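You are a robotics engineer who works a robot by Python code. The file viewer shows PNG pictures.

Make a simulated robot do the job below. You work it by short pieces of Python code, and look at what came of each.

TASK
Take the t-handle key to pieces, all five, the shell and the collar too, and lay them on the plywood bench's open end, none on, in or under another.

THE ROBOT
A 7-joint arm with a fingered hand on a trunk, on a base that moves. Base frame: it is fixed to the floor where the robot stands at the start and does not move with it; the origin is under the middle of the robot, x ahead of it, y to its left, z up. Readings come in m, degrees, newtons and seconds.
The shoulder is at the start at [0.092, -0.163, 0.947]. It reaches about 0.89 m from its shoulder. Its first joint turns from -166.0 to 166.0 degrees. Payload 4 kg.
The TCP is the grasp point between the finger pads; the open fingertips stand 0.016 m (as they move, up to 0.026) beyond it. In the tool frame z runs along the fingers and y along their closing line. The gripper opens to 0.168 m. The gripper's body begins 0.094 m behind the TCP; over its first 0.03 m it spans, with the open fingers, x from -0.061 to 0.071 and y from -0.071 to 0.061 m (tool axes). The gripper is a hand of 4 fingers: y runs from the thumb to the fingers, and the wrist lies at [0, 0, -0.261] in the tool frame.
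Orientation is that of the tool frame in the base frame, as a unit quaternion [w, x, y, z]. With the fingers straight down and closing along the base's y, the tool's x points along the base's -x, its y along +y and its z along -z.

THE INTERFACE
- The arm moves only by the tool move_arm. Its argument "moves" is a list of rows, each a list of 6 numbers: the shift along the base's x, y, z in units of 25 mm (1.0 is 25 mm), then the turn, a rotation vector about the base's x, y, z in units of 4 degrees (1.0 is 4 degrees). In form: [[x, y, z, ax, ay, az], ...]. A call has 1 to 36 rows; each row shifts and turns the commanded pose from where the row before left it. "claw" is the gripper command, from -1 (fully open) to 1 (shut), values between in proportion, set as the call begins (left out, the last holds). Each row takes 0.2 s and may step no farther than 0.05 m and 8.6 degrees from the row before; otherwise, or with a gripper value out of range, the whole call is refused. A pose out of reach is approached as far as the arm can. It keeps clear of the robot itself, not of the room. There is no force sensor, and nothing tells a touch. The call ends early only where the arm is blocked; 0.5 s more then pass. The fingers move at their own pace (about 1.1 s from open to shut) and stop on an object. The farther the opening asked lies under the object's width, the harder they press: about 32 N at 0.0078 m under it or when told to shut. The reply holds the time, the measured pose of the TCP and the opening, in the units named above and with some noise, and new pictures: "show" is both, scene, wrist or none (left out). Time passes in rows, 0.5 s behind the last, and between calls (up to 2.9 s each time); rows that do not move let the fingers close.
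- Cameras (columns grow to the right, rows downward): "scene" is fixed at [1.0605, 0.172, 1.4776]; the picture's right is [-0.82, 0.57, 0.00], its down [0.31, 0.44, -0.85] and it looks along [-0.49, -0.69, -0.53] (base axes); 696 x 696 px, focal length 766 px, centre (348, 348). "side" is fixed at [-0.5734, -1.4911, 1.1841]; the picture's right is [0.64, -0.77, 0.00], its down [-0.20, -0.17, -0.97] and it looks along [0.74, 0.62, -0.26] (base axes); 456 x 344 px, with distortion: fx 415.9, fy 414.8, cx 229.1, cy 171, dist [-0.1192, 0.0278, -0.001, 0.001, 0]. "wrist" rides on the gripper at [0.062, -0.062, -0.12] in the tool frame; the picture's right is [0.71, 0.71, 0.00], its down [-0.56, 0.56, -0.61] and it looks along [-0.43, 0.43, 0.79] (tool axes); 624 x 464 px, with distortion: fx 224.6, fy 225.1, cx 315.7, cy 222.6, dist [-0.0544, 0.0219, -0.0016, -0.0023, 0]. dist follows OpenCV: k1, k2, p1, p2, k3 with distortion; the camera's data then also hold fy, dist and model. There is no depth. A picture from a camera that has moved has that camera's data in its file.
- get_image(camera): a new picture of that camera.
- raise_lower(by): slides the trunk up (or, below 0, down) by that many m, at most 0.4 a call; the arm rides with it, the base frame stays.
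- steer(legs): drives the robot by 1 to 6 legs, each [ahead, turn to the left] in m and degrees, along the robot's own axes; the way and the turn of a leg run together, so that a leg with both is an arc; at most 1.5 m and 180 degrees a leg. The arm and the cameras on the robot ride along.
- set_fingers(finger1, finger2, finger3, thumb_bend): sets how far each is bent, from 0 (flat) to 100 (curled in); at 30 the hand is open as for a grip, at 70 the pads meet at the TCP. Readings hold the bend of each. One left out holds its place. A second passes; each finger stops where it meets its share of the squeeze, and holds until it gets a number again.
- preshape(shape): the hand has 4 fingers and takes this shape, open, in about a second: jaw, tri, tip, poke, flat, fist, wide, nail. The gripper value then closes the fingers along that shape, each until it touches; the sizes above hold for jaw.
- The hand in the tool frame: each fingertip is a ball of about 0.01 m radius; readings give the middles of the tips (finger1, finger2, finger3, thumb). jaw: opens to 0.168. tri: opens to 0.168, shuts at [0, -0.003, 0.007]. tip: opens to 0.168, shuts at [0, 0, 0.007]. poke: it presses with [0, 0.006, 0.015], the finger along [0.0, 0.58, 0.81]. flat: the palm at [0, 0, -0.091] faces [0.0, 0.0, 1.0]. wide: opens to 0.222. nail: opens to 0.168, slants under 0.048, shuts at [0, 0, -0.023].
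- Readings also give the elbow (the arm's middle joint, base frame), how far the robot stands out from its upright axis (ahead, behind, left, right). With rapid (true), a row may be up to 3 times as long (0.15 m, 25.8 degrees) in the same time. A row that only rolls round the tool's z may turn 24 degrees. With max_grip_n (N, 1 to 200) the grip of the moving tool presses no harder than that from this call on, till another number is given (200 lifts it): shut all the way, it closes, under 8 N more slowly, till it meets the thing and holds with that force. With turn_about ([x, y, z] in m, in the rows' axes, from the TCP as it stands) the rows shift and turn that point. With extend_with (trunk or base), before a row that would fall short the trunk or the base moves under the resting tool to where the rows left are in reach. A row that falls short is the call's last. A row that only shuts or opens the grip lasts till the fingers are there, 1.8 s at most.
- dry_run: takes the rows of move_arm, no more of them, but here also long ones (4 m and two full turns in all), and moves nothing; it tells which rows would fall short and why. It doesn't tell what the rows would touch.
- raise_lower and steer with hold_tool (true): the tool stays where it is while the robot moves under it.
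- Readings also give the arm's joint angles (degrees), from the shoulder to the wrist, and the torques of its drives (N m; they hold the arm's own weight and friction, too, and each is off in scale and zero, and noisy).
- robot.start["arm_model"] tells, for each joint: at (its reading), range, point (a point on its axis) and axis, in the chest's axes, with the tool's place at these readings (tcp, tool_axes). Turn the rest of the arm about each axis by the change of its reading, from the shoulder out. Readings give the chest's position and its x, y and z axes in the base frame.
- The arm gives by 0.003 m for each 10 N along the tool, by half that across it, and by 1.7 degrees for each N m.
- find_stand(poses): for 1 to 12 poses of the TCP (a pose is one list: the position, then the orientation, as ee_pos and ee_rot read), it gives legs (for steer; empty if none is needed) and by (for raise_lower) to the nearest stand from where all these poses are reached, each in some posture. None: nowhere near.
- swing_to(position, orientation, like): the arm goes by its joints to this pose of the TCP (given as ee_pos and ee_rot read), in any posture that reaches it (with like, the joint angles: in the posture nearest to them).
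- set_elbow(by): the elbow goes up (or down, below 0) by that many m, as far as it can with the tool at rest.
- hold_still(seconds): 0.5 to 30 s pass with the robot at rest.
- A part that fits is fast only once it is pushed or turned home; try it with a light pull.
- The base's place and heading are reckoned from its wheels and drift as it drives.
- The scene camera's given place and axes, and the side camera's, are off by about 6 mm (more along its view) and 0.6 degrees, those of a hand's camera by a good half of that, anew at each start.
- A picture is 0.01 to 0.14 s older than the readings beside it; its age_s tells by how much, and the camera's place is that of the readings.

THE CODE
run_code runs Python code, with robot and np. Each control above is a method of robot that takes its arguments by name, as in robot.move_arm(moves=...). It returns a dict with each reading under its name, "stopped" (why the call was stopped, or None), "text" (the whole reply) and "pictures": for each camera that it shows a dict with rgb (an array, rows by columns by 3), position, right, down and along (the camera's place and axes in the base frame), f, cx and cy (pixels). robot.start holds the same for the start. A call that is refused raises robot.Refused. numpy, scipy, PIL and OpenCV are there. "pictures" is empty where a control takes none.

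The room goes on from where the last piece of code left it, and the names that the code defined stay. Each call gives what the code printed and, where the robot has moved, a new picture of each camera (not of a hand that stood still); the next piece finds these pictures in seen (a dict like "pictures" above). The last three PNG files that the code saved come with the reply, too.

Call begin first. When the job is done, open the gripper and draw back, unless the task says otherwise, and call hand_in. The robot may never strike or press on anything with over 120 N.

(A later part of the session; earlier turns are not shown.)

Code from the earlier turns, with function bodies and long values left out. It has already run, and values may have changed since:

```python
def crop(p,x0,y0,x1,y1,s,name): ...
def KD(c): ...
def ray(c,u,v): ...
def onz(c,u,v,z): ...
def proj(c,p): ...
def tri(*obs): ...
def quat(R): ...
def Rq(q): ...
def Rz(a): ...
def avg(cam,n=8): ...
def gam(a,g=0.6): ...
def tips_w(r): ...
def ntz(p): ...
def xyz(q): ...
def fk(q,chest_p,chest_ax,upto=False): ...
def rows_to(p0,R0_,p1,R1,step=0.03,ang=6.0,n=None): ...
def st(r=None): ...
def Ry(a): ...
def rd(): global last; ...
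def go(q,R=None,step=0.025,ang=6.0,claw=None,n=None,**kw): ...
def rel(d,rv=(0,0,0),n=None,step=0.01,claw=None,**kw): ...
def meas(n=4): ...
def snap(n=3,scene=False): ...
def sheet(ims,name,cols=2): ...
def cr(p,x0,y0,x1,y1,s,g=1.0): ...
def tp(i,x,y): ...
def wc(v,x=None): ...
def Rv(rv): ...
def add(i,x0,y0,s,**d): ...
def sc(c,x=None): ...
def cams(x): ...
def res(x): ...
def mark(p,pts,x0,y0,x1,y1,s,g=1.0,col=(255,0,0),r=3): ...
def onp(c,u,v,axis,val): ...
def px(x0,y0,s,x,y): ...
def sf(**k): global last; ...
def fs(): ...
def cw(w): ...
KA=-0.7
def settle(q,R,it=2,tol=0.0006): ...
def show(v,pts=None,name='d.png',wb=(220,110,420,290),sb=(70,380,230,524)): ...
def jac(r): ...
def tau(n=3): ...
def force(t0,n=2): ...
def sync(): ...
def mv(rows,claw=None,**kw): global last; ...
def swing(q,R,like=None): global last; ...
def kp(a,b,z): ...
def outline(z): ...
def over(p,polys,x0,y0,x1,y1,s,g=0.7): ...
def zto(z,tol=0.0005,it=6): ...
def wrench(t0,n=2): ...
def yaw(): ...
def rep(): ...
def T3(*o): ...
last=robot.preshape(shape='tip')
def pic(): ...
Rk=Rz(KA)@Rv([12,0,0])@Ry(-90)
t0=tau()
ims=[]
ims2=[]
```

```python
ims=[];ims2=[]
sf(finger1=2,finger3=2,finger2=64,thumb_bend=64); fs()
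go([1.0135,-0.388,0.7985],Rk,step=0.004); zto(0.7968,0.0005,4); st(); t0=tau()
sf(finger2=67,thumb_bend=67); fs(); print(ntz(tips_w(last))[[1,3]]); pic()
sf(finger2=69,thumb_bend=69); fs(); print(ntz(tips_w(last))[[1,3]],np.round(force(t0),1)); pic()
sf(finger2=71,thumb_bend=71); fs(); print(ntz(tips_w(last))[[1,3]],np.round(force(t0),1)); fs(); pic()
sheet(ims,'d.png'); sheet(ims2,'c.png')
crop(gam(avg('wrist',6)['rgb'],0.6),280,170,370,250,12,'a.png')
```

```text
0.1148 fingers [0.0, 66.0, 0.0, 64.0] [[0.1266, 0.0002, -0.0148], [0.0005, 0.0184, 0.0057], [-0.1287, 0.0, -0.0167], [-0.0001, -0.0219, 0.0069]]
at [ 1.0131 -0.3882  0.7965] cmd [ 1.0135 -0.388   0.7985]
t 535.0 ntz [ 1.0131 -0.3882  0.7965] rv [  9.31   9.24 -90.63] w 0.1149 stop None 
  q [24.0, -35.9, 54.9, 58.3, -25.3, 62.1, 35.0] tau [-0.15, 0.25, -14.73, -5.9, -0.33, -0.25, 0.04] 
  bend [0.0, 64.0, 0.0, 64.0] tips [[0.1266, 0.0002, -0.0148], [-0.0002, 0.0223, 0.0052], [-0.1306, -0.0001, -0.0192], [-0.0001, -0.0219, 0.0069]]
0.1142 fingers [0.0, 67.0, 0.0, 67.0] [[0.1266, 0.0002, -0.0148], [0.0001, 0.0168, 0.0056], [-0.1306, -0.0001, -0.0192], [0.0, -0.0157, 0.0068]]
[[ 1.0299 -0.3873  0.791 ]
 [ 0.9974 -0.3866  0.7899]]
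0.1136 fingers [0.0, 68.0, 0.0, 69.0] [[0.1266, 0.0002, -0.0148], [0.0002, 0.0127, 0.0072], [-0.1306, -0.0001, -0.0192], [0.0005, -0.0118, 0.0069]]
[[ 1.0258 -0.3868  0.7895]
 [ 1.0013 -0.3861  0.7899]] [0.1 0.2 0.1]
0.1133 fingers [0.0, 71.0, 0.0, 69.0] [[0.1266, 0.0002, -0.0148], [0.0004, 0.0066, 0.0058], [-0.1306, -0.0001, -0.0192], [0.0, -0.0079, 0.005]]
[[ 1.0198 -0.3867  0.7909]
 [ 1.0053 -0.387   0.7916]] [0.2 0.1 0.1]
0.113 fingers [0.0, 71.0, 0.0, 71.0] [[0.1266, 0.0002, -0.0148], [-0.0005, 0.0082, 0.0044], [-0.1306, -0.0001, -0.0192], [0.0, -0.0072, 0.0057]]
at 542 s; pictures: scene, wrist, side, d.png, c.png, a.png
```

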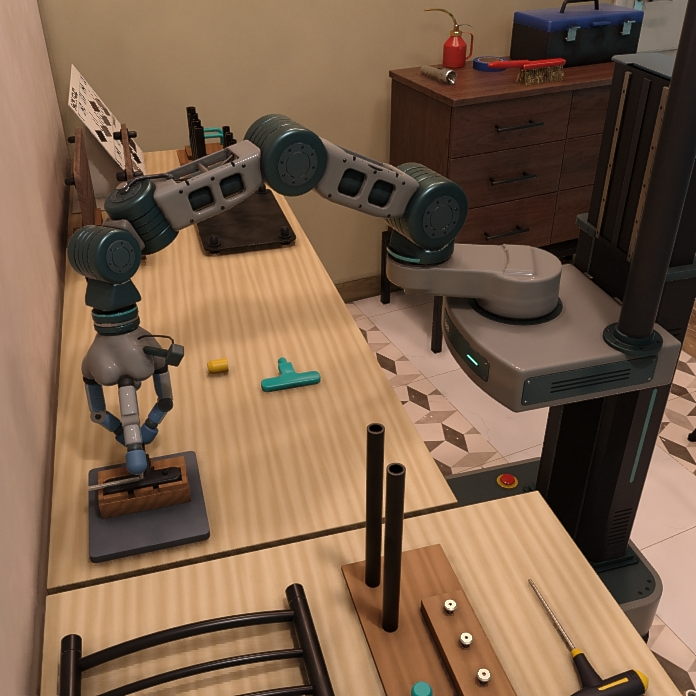

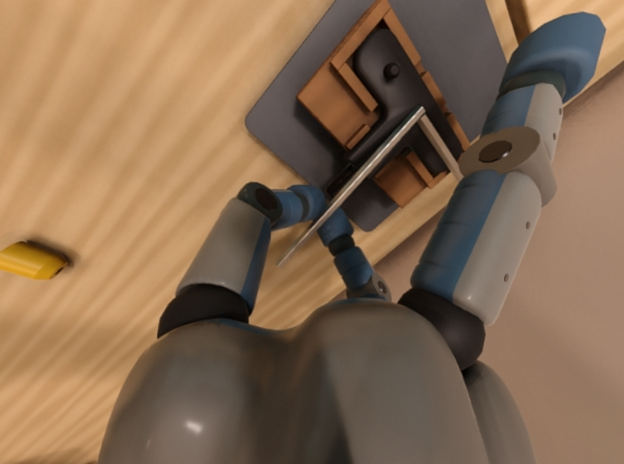

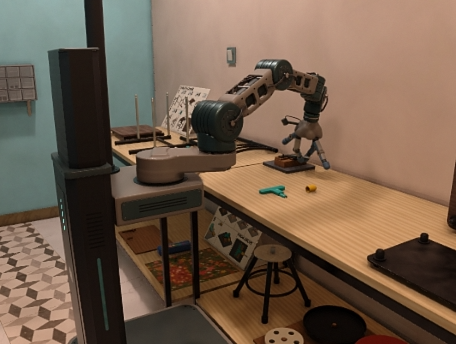

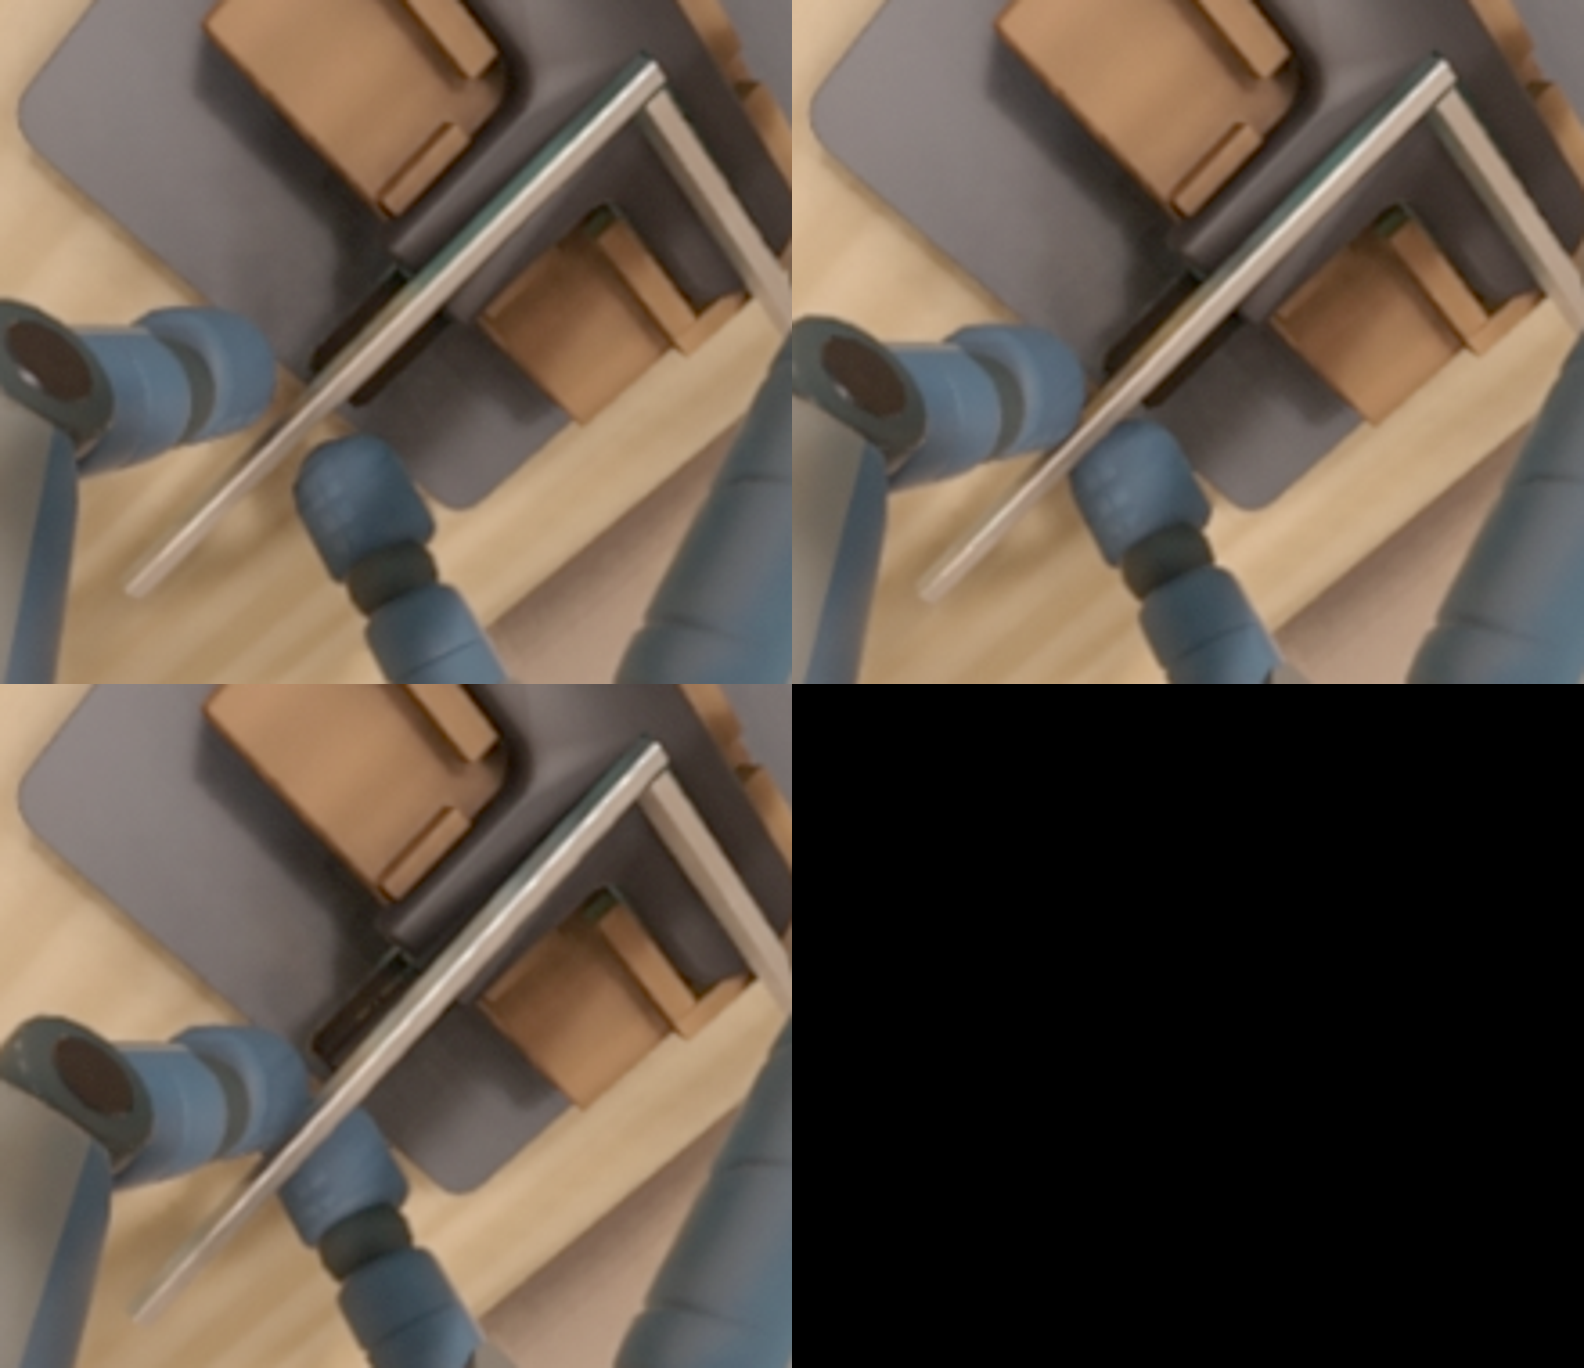

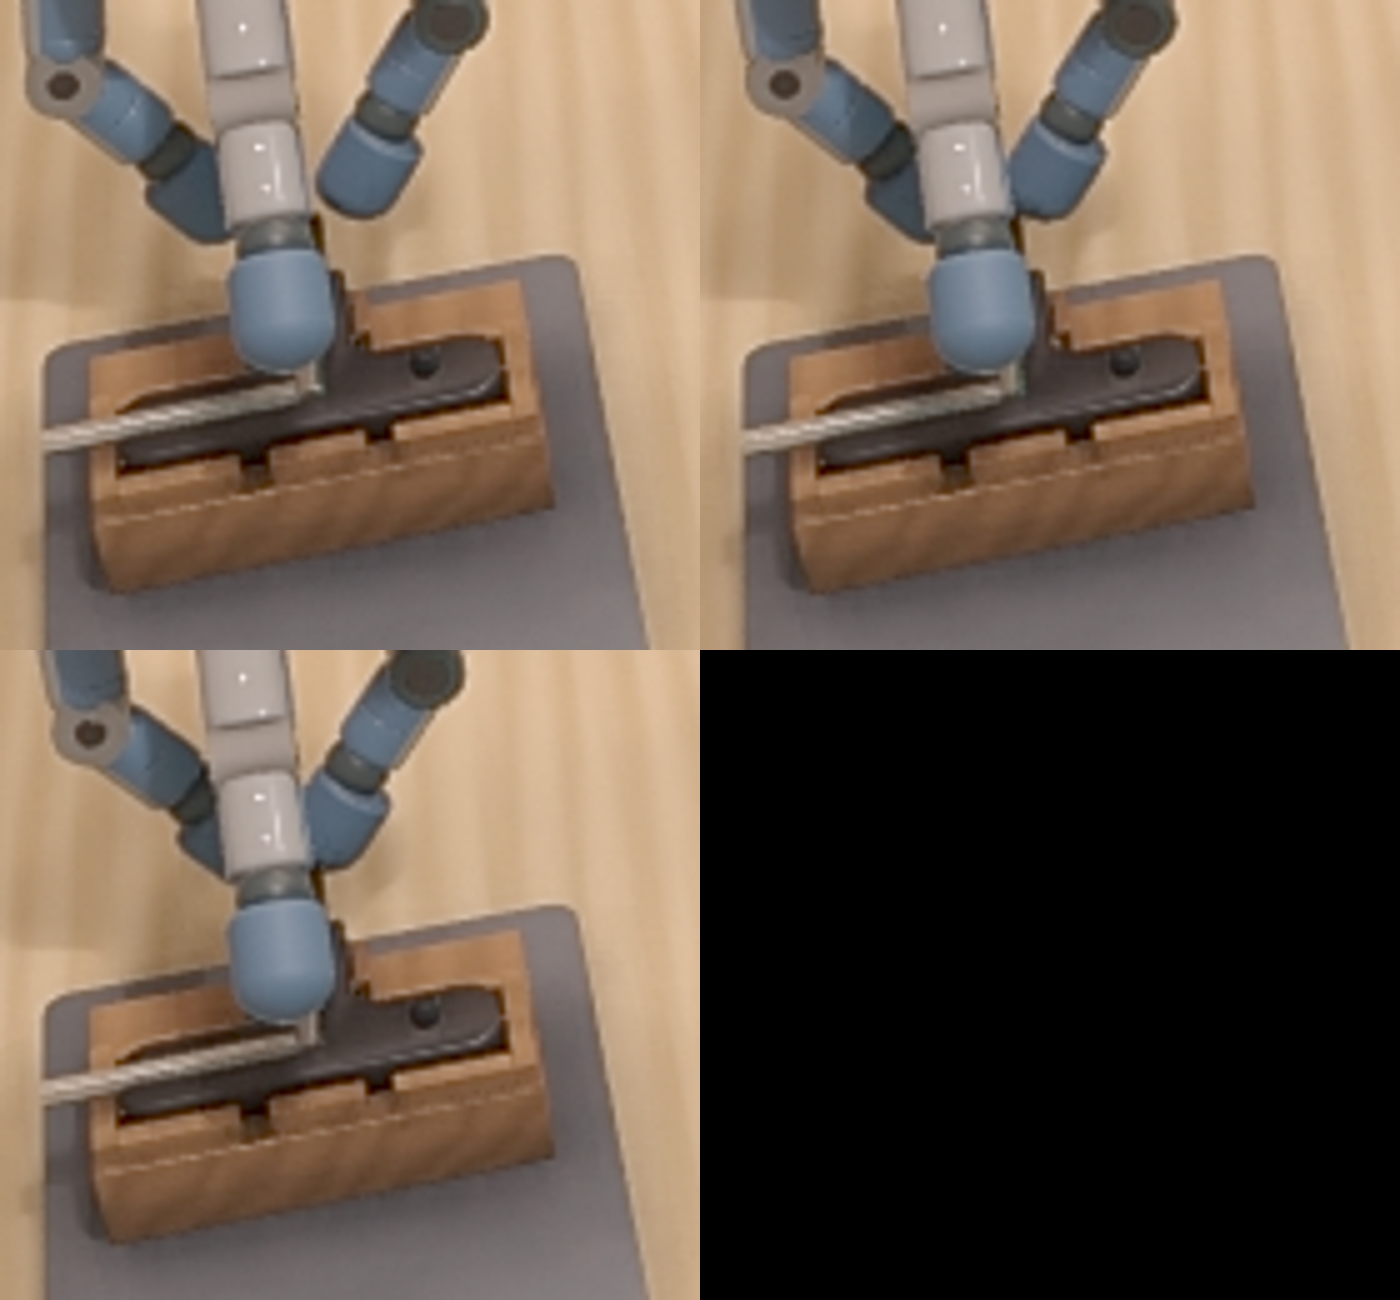

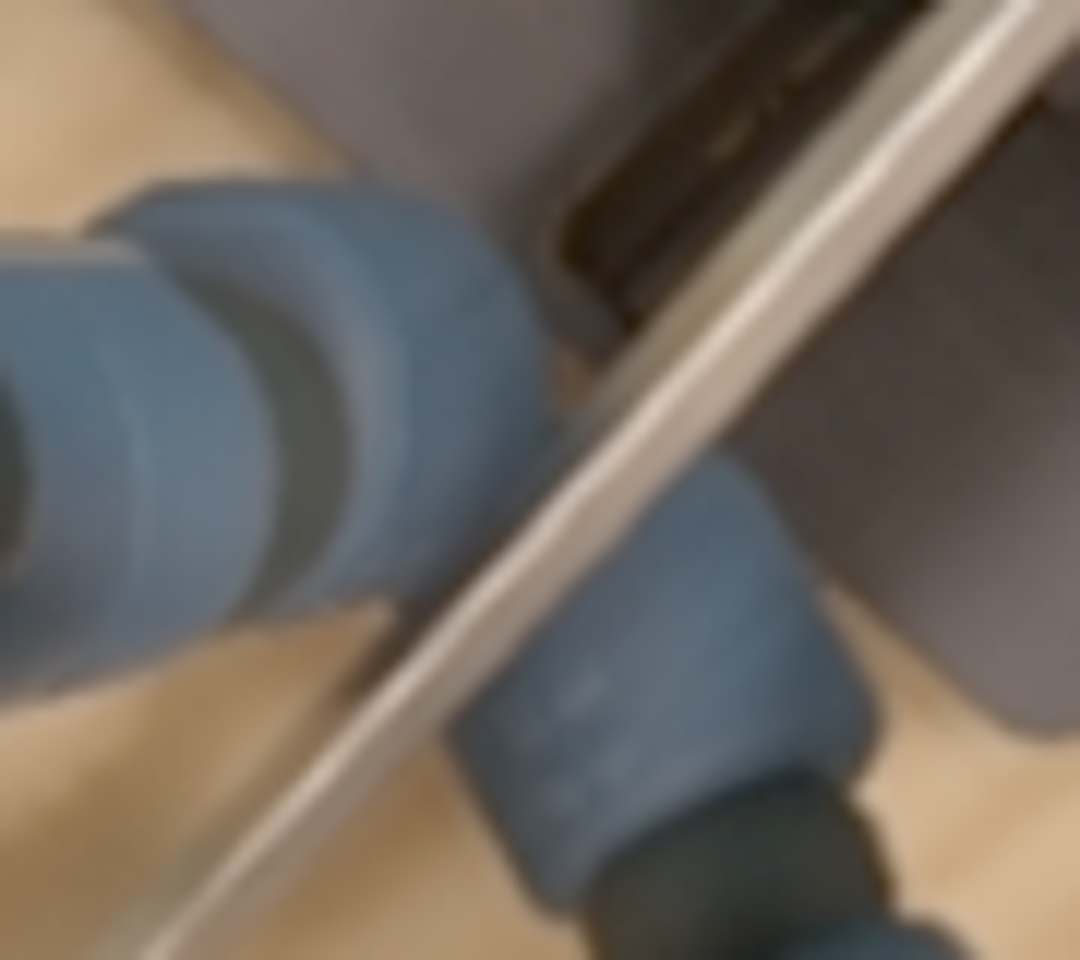

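```python
ims=[];ims2=[]
rel([0,0,-0.003],n=2)
sf(finger2=69,thumb_bend=69); sf(finger2=65,thumb_bend=65); fs()
rel([0,0,0.0068],n=3); zto(0.8005,0.0005,4); st(); t0=tau()
sf(finger2=67,thumb_bend=67); fs(); print(ntz(tips_w(last))[[1,3]]); pic()
sf(finger2=69,thumb_bend=69); fs(); print(ntz(tips_w(last))[[1,3]],np.round(force(t0),1)); pic()
sf(finger2=70,thumb_bend=70); fs(); print(ntz(tips_w(last))[[1,3]],np.round(force(t0),1)); fs(); pic()
sheet(ims,'d.png'); sheet(ims2,'c.png')
crop(gam(avg('wrist',6)['rgb'],0.6),280,170,370,250,12,'a.png')
```

```text
0.1147 fingers [0.0, 66.0, 0.0, 65.0] [[0.1266, 0.0002, -0.0148], [-0.0001, 0.0168, 0.0069], [-0.1306, -0.0001, -0.0192], [-0.0001, -0.0202, 0.0069]]
at [ 1.0126 -0.3903  0.8002] cmd [ 1.0135 -0.388   0.8023]
t 547.3 ntz [ 1.0125 -0.3903  0.8001] rv [  9.31   9.24 -90.63] w 0.1147 stop None 
  q [23.9, -35.6, 54.6, 58.3, -25.5, 62.3, 35.1] tau [-0.18, 0.23, -14.6, -6.04, -0.32, -0.2, 0.02] 
  bend [0.0, 65.0, 0.0, 65.0] tips [[0.1266, 0.0002, -0.0148], [-0.0002, 0.0198, 0.0065], [-0.1306, -0.0001, -0.0192], [-0.0001, -0.0202, 0.0069]]
0.1139 fingers [0.0, 67.0, 0.0, 67.0] [[0.1266, 0.0002, -0.0148], [0.0008, 0.0165, 0.0071], [-0.1306, -0.0001, -0.0192], [0.0002, -0.0164, 0.0067]]
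[[ 1.0291 -0.3884  0.7934]
 [ 0.9962 -0.3885  0.7937]]
0.1137 fingers [0.0, 69.0, 0.0, 69.0] [[0.1266, 0.0002, -0.0148], [0.0001, 0.0117, 0.0072], [-0.1306, -0.0001, -0.0192], [0.0001, -0.0123, 0.0068]]
[[ 1.0243 -0.389   0.7933]
 [ 1.0003 -0.3886  0.7937]] [ 0.3  0.1 -0.5]
0.1137 fingers [0.0, 69.0, 0.0, 69.0] [[0.1266, 0.0002, -0.0148], [0.0007, 0.0104, 0.0073], [-0.1306, -0.0001, -0.0192], [-0.0003, -0.0117, 0.0066]]
[[ 1.0226 -0.387   0.7937]
 [ 1.0005 -0.3877  0.7942]] [ 0.3  0.4 -0.3]
0.1135 fingers [0.0, 69.0, 0.0, 70.0] [[0.1266, 0.0002, -0.0148], [0.0, 0.0117, 0.0084], [-0.1306, -0.0001, -0.0192], [-0.0001, -0.0092, 0.0082]]
at 554 s; pictures: scene, wrist, side, d.png, c.png, a.png
```

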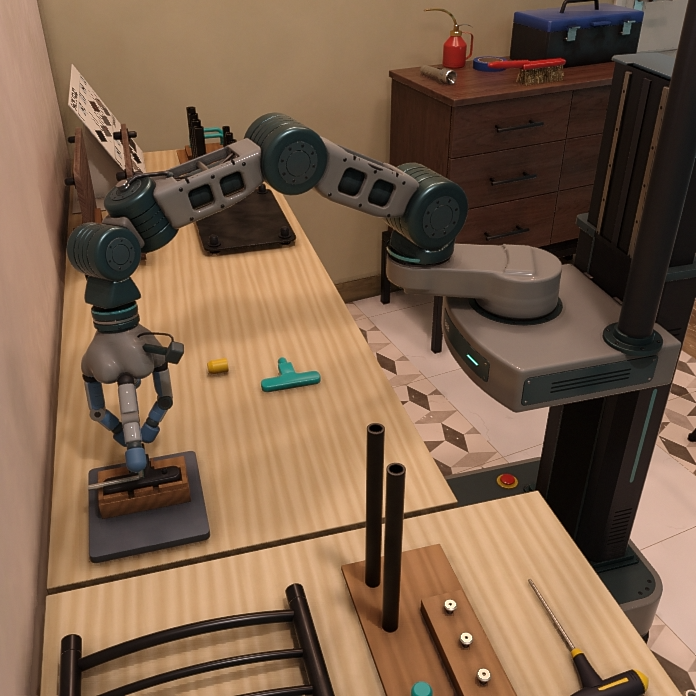

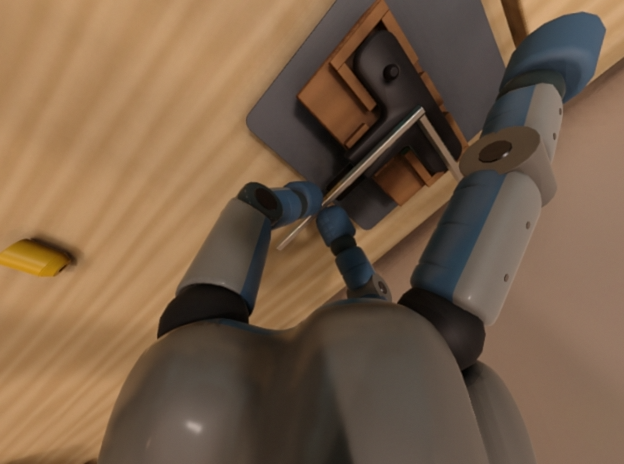

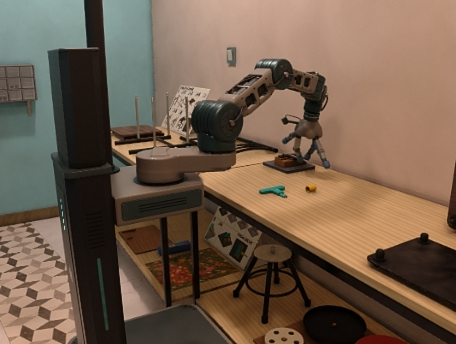

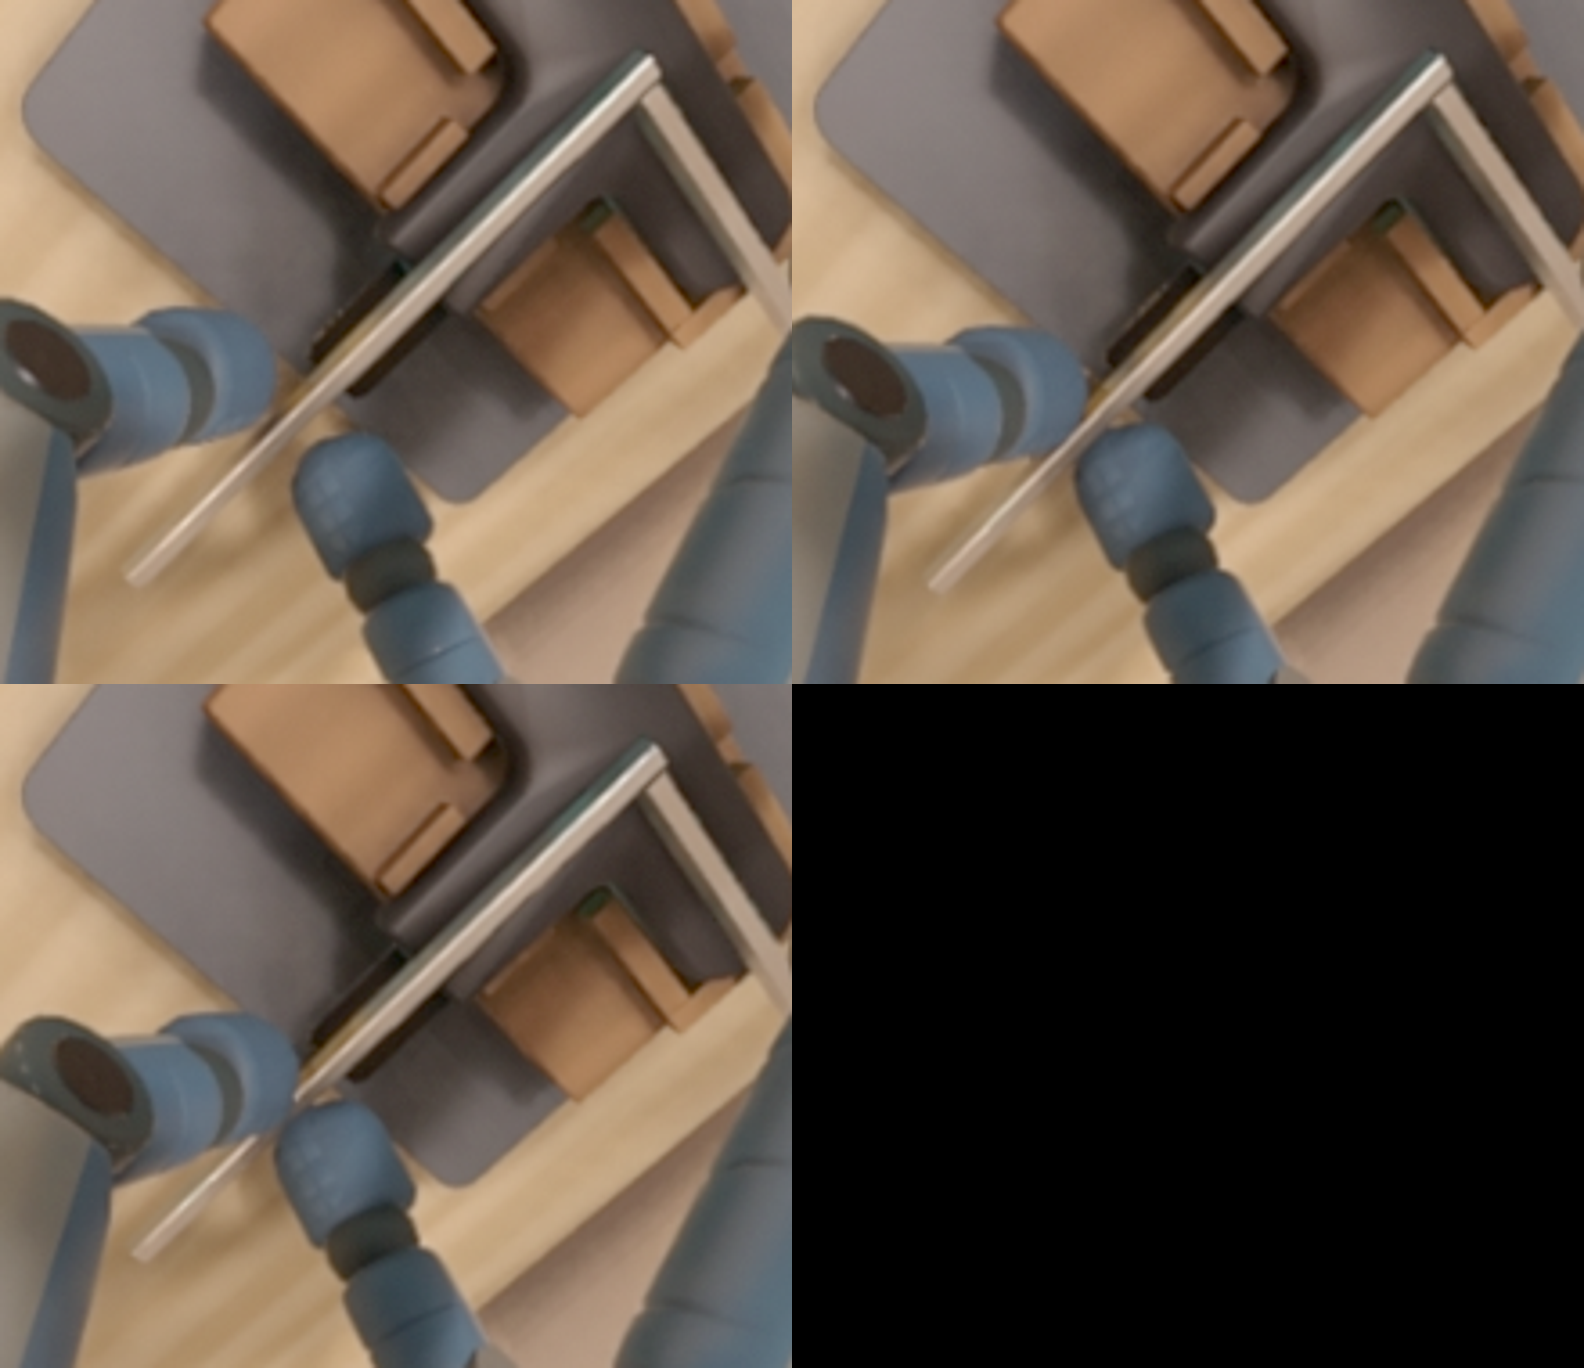

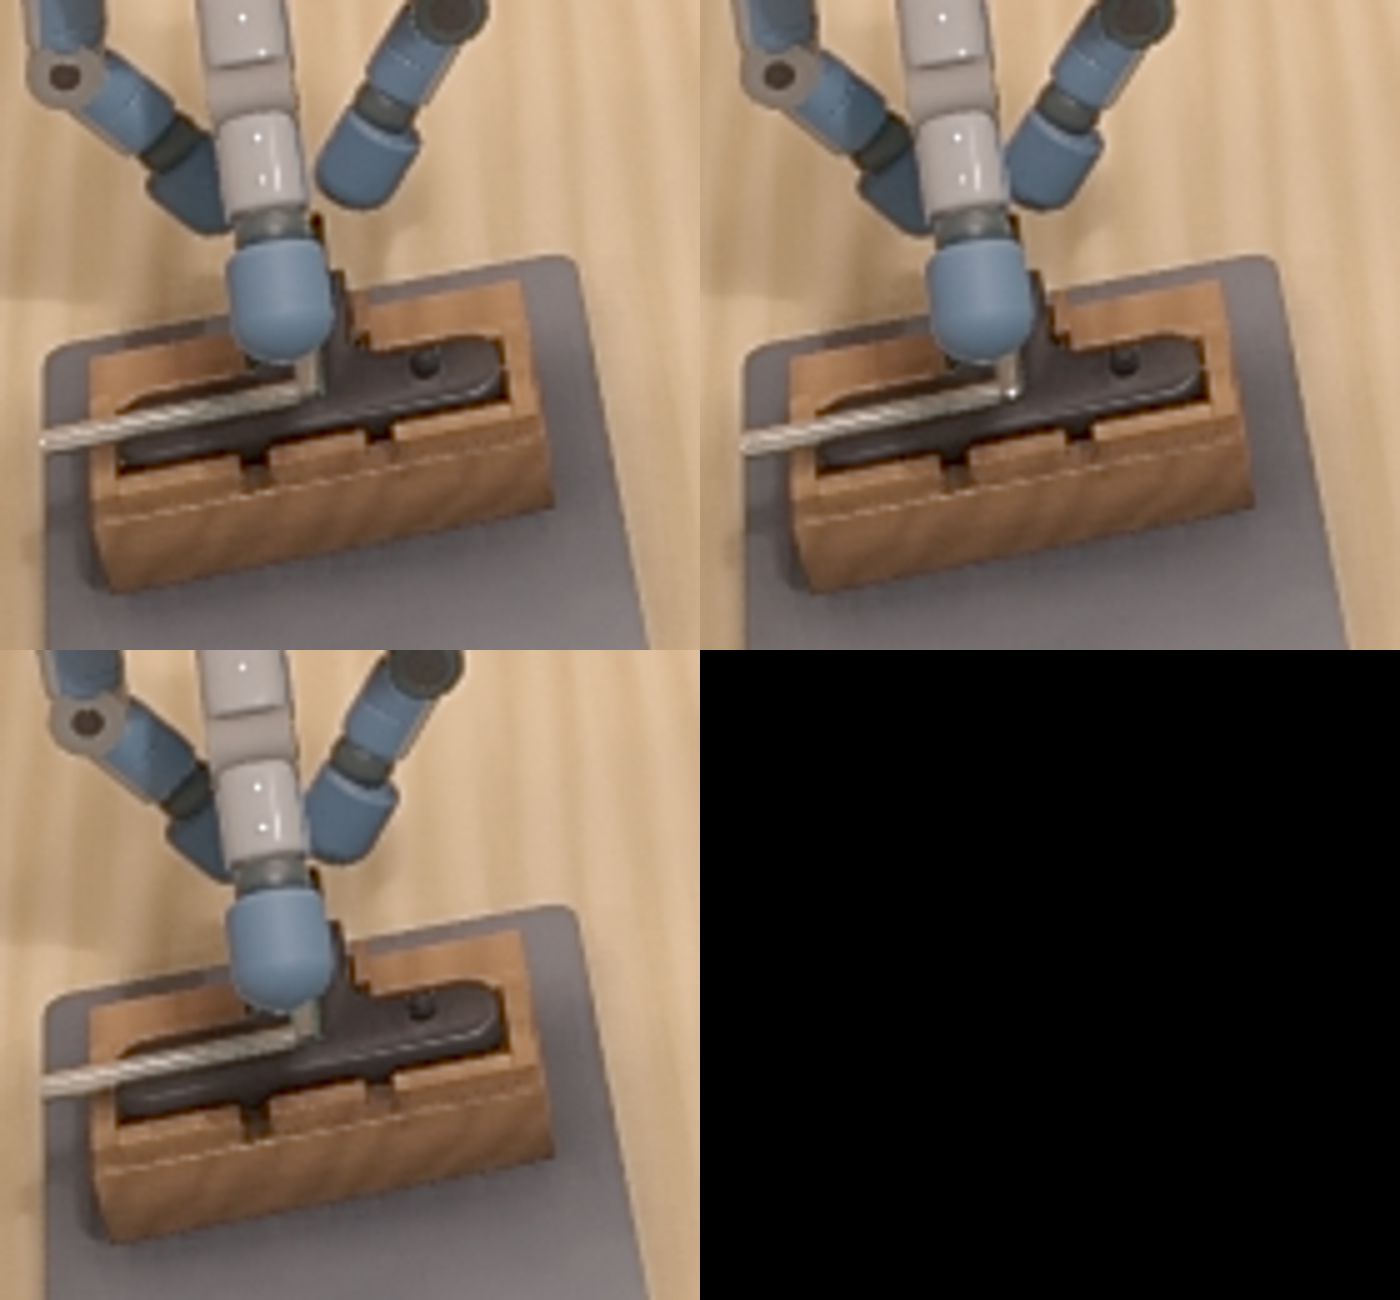

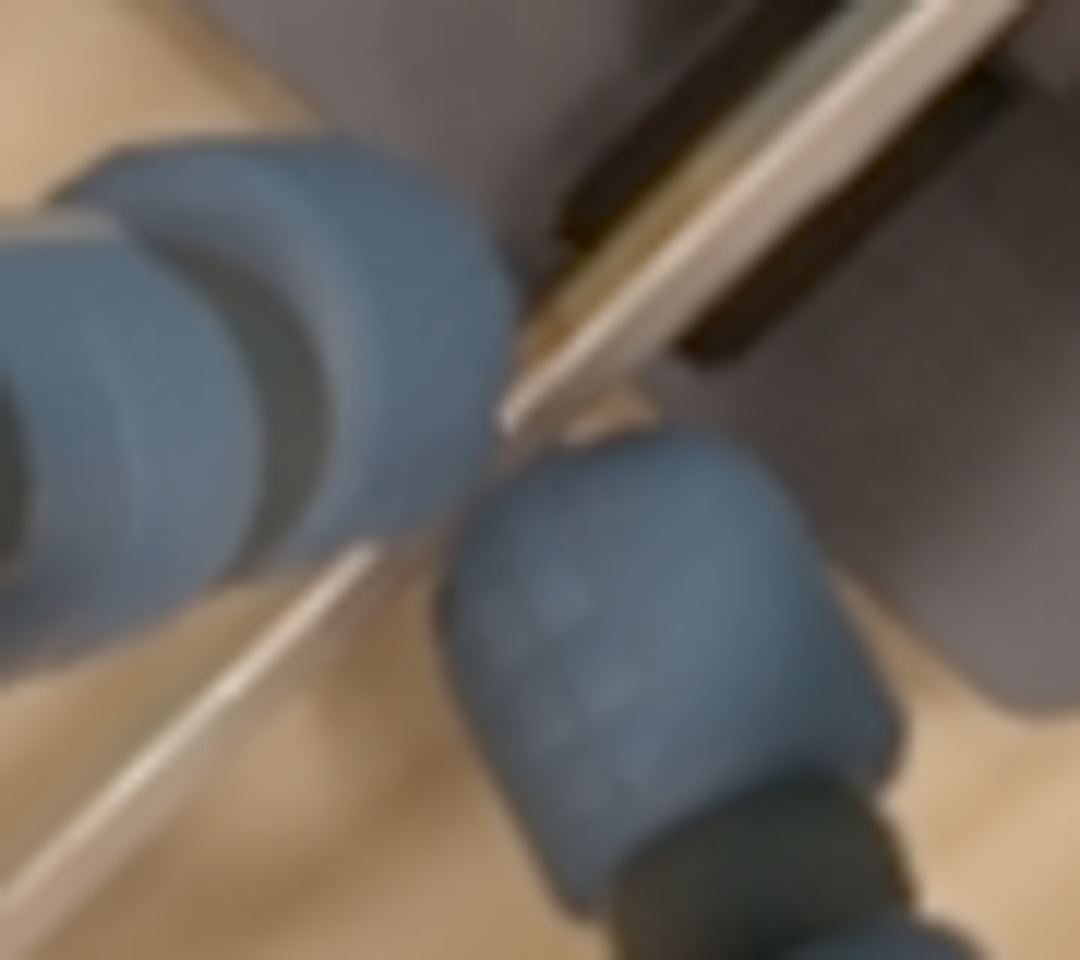

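```python
ims=[];ims2=[]
for d in [0.003,0.003,0.003,0.004]:
    rel([0,0,d],n=3); F=force(t0); print(ntz(last['ee_pos']),np.round(F,1)); fs(); pic()
sheet(ims,'d.png'); sheet(ims2,'c.png')
crop(gam(avg('wrist',6)['rgb'],0.6),280,170,370,250,12,'a.png')
```

```text
[ 1.0125 -0.3899  0.8042] [-0.   0.  -0.4]
0.1132 fingers [0.0, 71.0, 0.0, 70.0] [[0.1266, 0.0002, -0.0148], [-0.0005, 0.007, 0.0051], [-0.1306, -0.0001, -0.0192], [0.0003, -0.0092, 0.0058]]
[ 1.0126 -0.3888  0.8067] [ 0.1  0.  -0.2]
0.1137 fingers [0.0, 70.0, 0.0, 70.0] [[0.1266, 0.0002, -0.0148], [-0.0002, 0.0101, 0.0074], [-0.1306, -0.0001, -0.0192], [-0.0003, -0.0108, 0.0074]]
[ 1.0122 -0.3893  0.8099] [ 0.1  0.  -0.4]
0.1137 fingers [0.0, 70.0, 0.0, 70.0] [[0.1266, 0.0002, -0.0148], [-0.0002, 0.0101, 0.0074], [-0.1306, -0.0001, -0.0192], [-0.0003, -0.0108, 0.0074]]
[ 1.0129 -0.3889  0.8126] [ 0.1  0.1 -0.4]
0.1137 fingers [0.0, 70.0, 0.0, 70.0] [[0.1266, 0.0002, -0.0148], [-0.0002, 0.0101, 0.0074], [-0.1306, -0.0001, -0.0192], [-0.0003, -0.0108, 0.0074]]
at 563 s; pictures: scene, wrist, side, d.png, c.png, a.png
```

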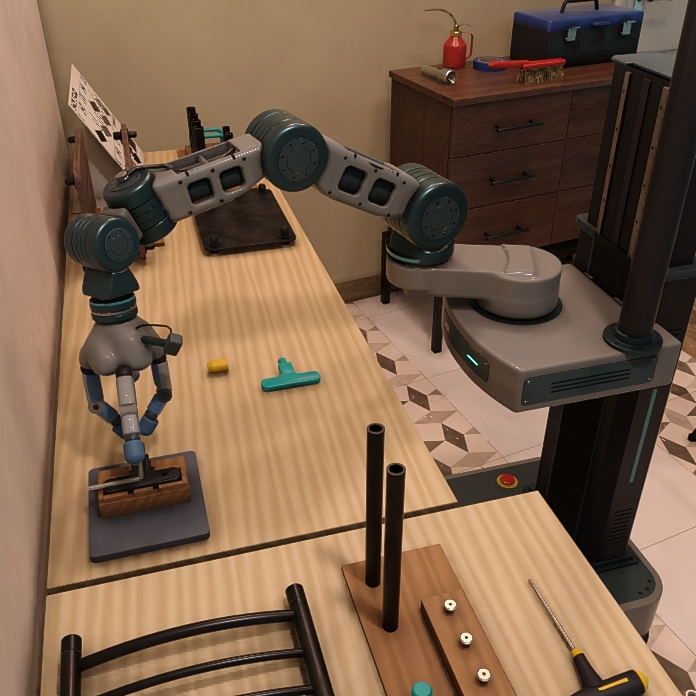

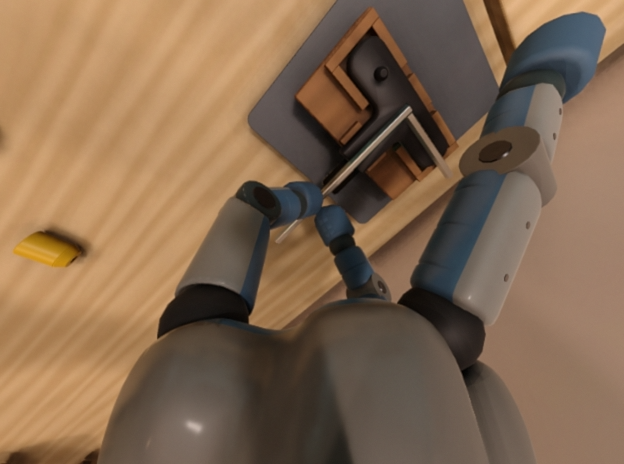

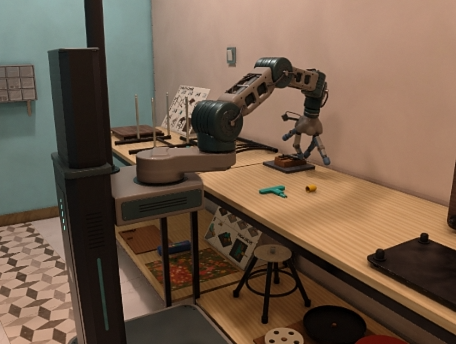

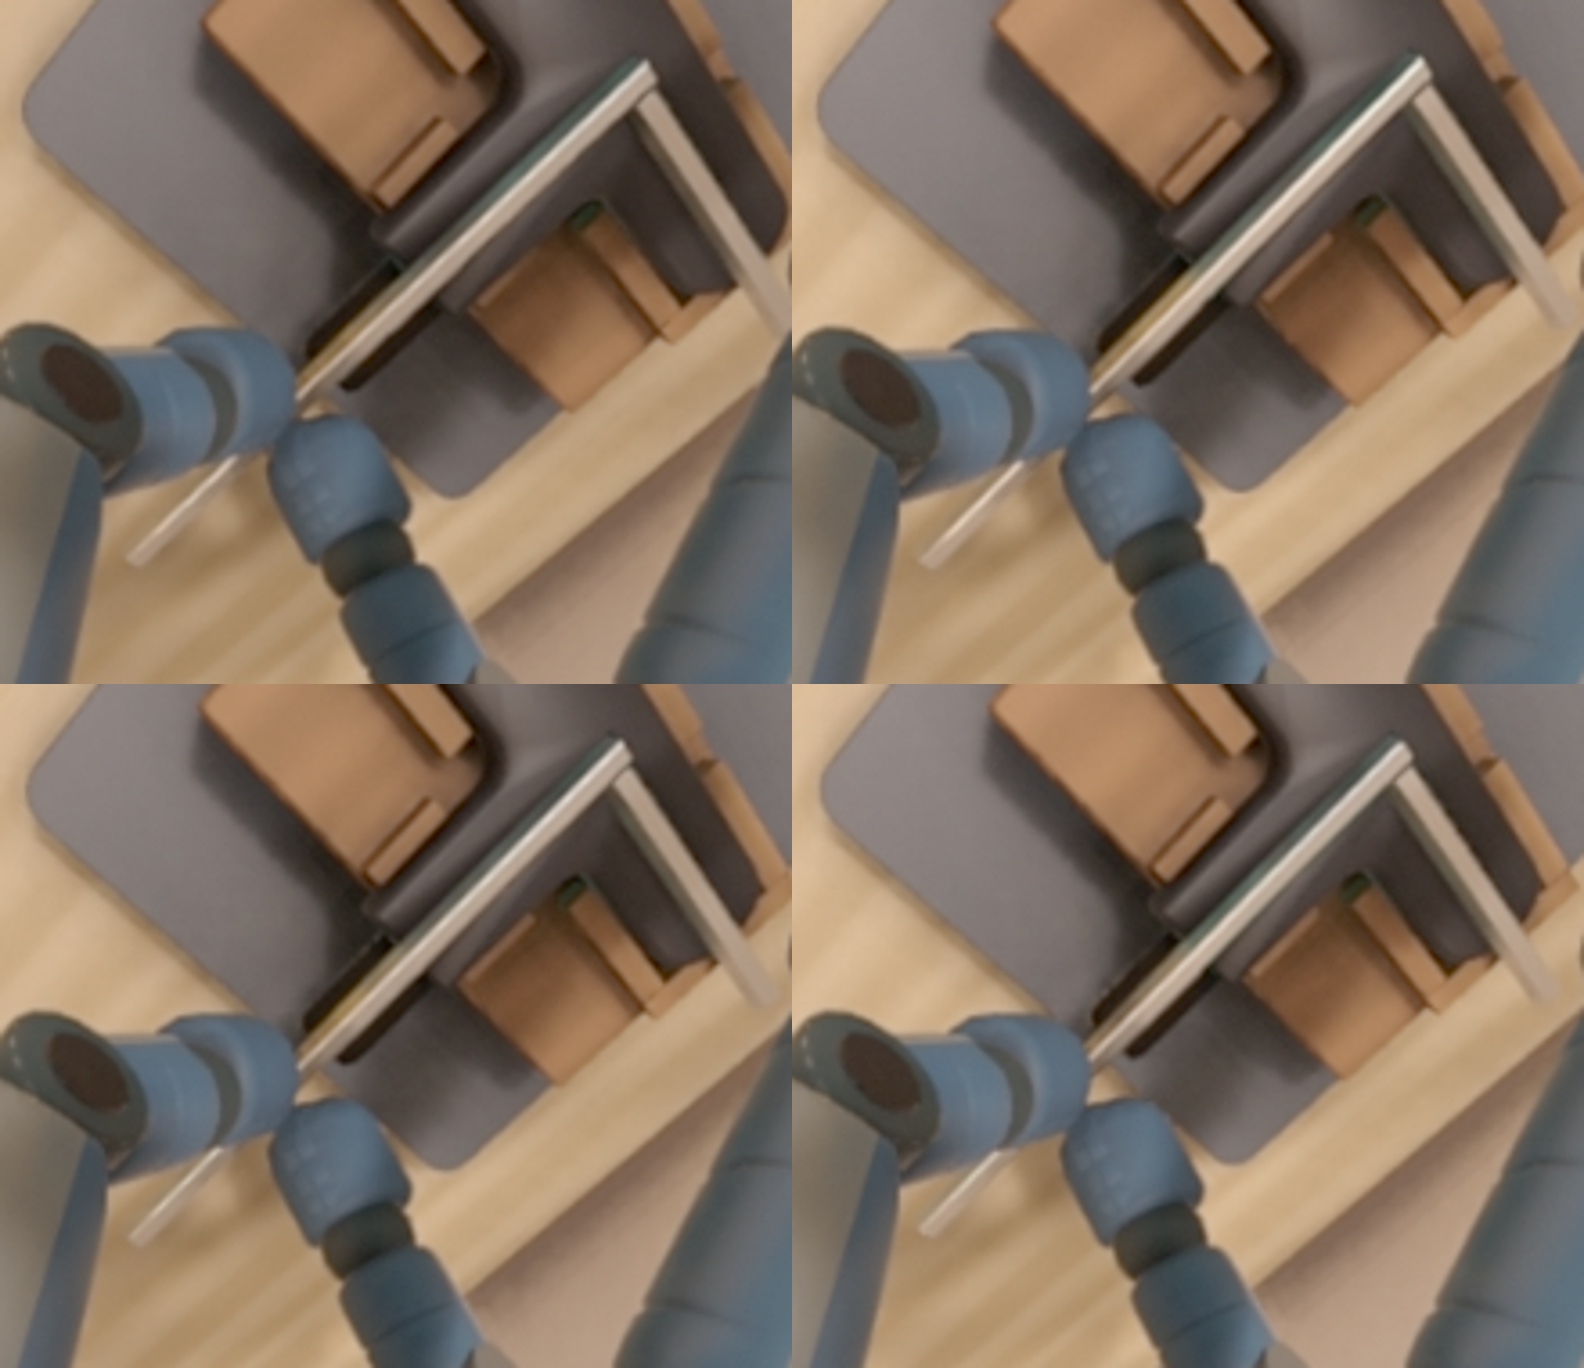

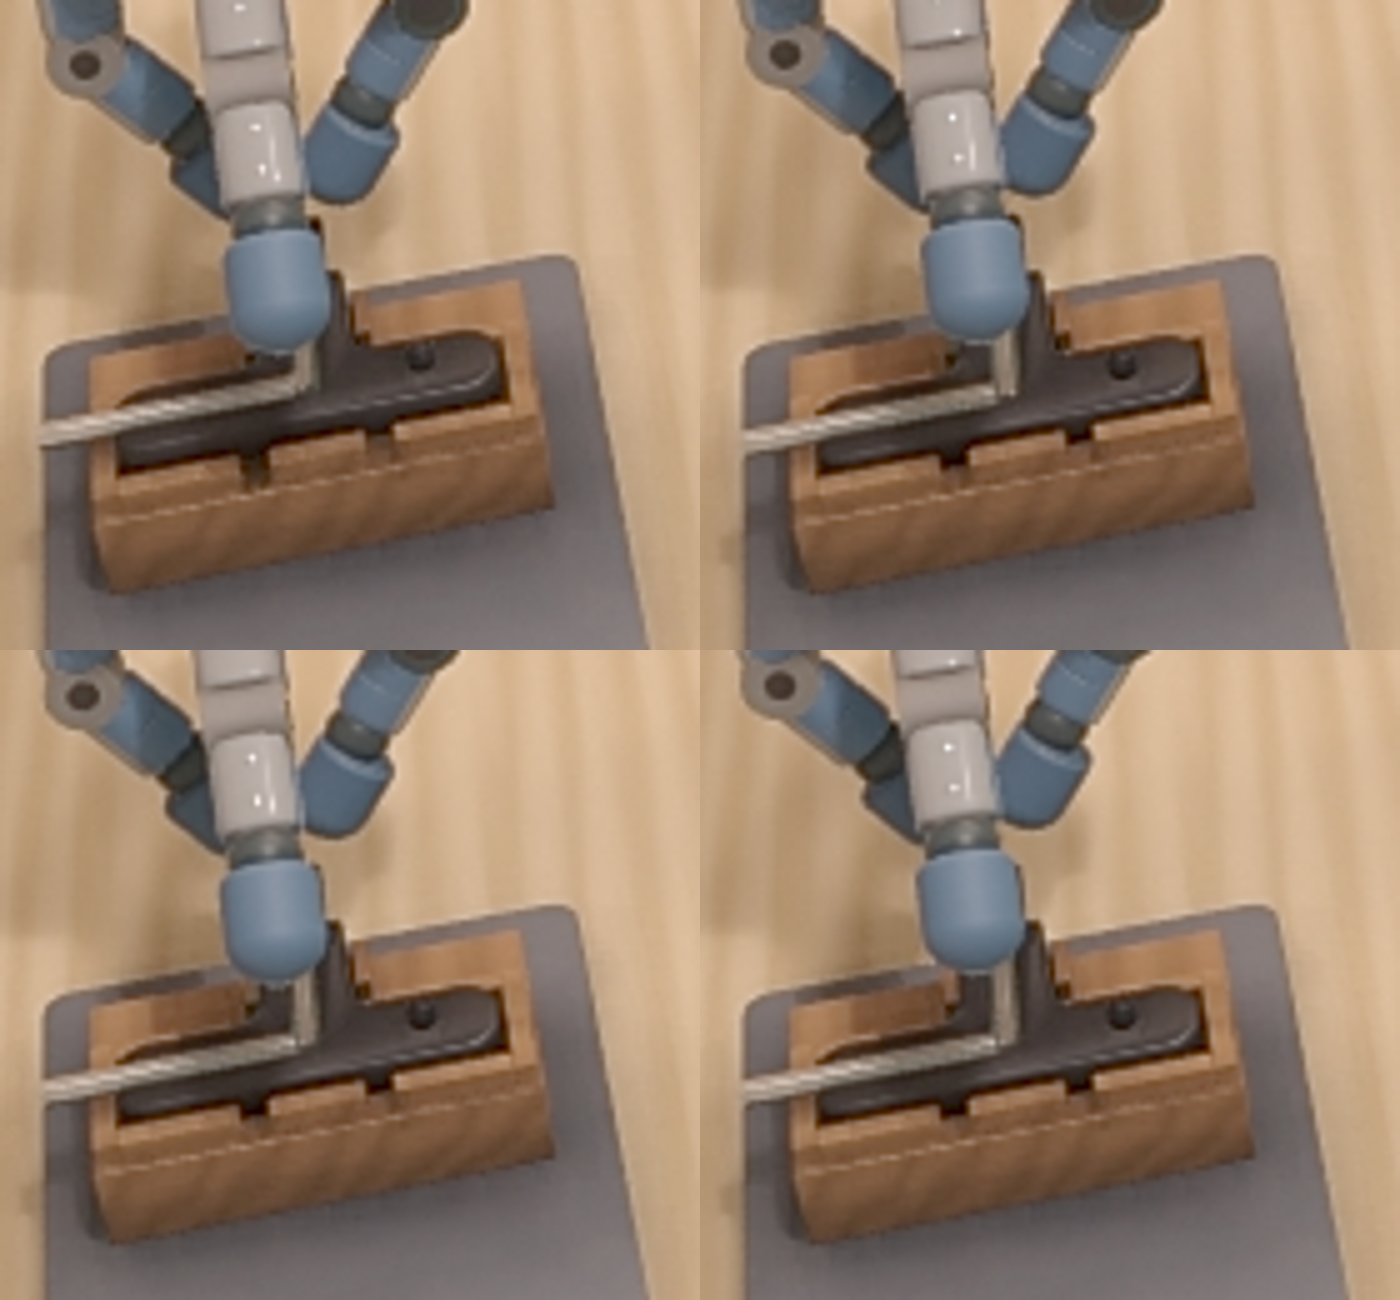

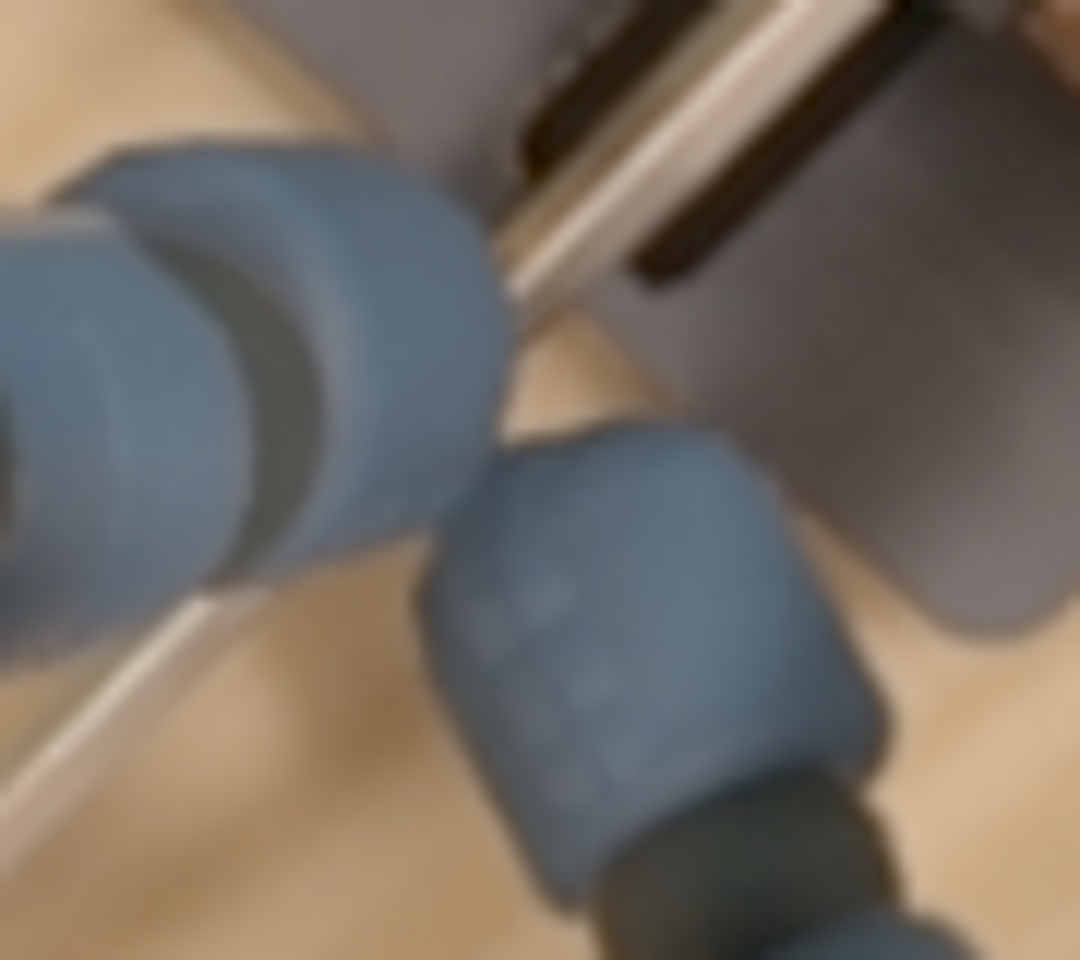

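```python
ims=[];ims2=[]
sf(finger2=64,thumb_bend=64); fs()
go([1.0138,-0.389,0.7955],Rk,step=0.004); st()
sf(finger2=68,thumb_bend=68); sf(finger2=70,thumb_bend=70); fs()
rel([0,0,0.004],n=3)
def pic():
    ims.append(cr(avg('wrist',4),260,70,480,280,3.6,0.6)); ims2.append(cr(avg('scene',4),80,400,220,530,5,0.6))
pic()
rel([0,-0.008,0],n=5); pic()
rel([0,0.003,0.016],n=8); pic(); st()
sheet(ims,'d.png'); sheet(ims2,'c.png')
```

```text
0.1146 fingers [0.0, 67.0, 0.0, 65.0] [[0.1266, 0.0002, -0.0148], [0.0002, 0.0154, 0.0067], [-0.1306, -0.0001, -0.0192], [0.0001, -0.019, 0.006]]
t 566.0 ntz [ 1.0142 -0.3896  0.7912] rv [  9.3    9.23 -90.47] w 0.1152 stop None 
  q [25.6, -37.8, 56.4, 56.8, -25.2, 62.1, 35.3] tau [0.3, -0.17, -15.06, -5.79, -0.23, -0.28, -0.06] 
  bend [0.0, 64.0, 0.0, 64.0] tips [[0.1266, 0.0002, -0.0148], [0.0006, 0.0216, 0.0072], [-0.1306, -0.0001, -0.0192], [0.0001, -0.0218, 0.0064]]
0.1133 fingers [0.0, 69.0, 0.0, 70.0] [[0.1266, 0.0002, -0.0148], [0.0007, 0.0108, 0.0066], [-0.1306, -0.0001, -0.0192], [0.0, -0.0104, 0.0071]]
t 572.7 ntz [ 1.013  -0.3949  0.8133] rv [  9.31   9.24 -90.63] w 0.1135 stop None 
  q [24.8, -36.0, 54.2, 56.8, -27.3, 64.2, 36.7] tau [-0.32, 0.3, -14.62, -6.38, -0.4, -0.14, 0.05] 
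  bend [0.0, 70.0, 0.0, 70.0] tips [[0.1266, 0.0002, -0.0148], [0.0003, 0.0096, 0.0072], [-0.1306, -0.0001, -0.0192], [0.0001, -0.0099, 0.0065]]
at 573 s; pictures: scene, wrist, side, d.png, c.png
```

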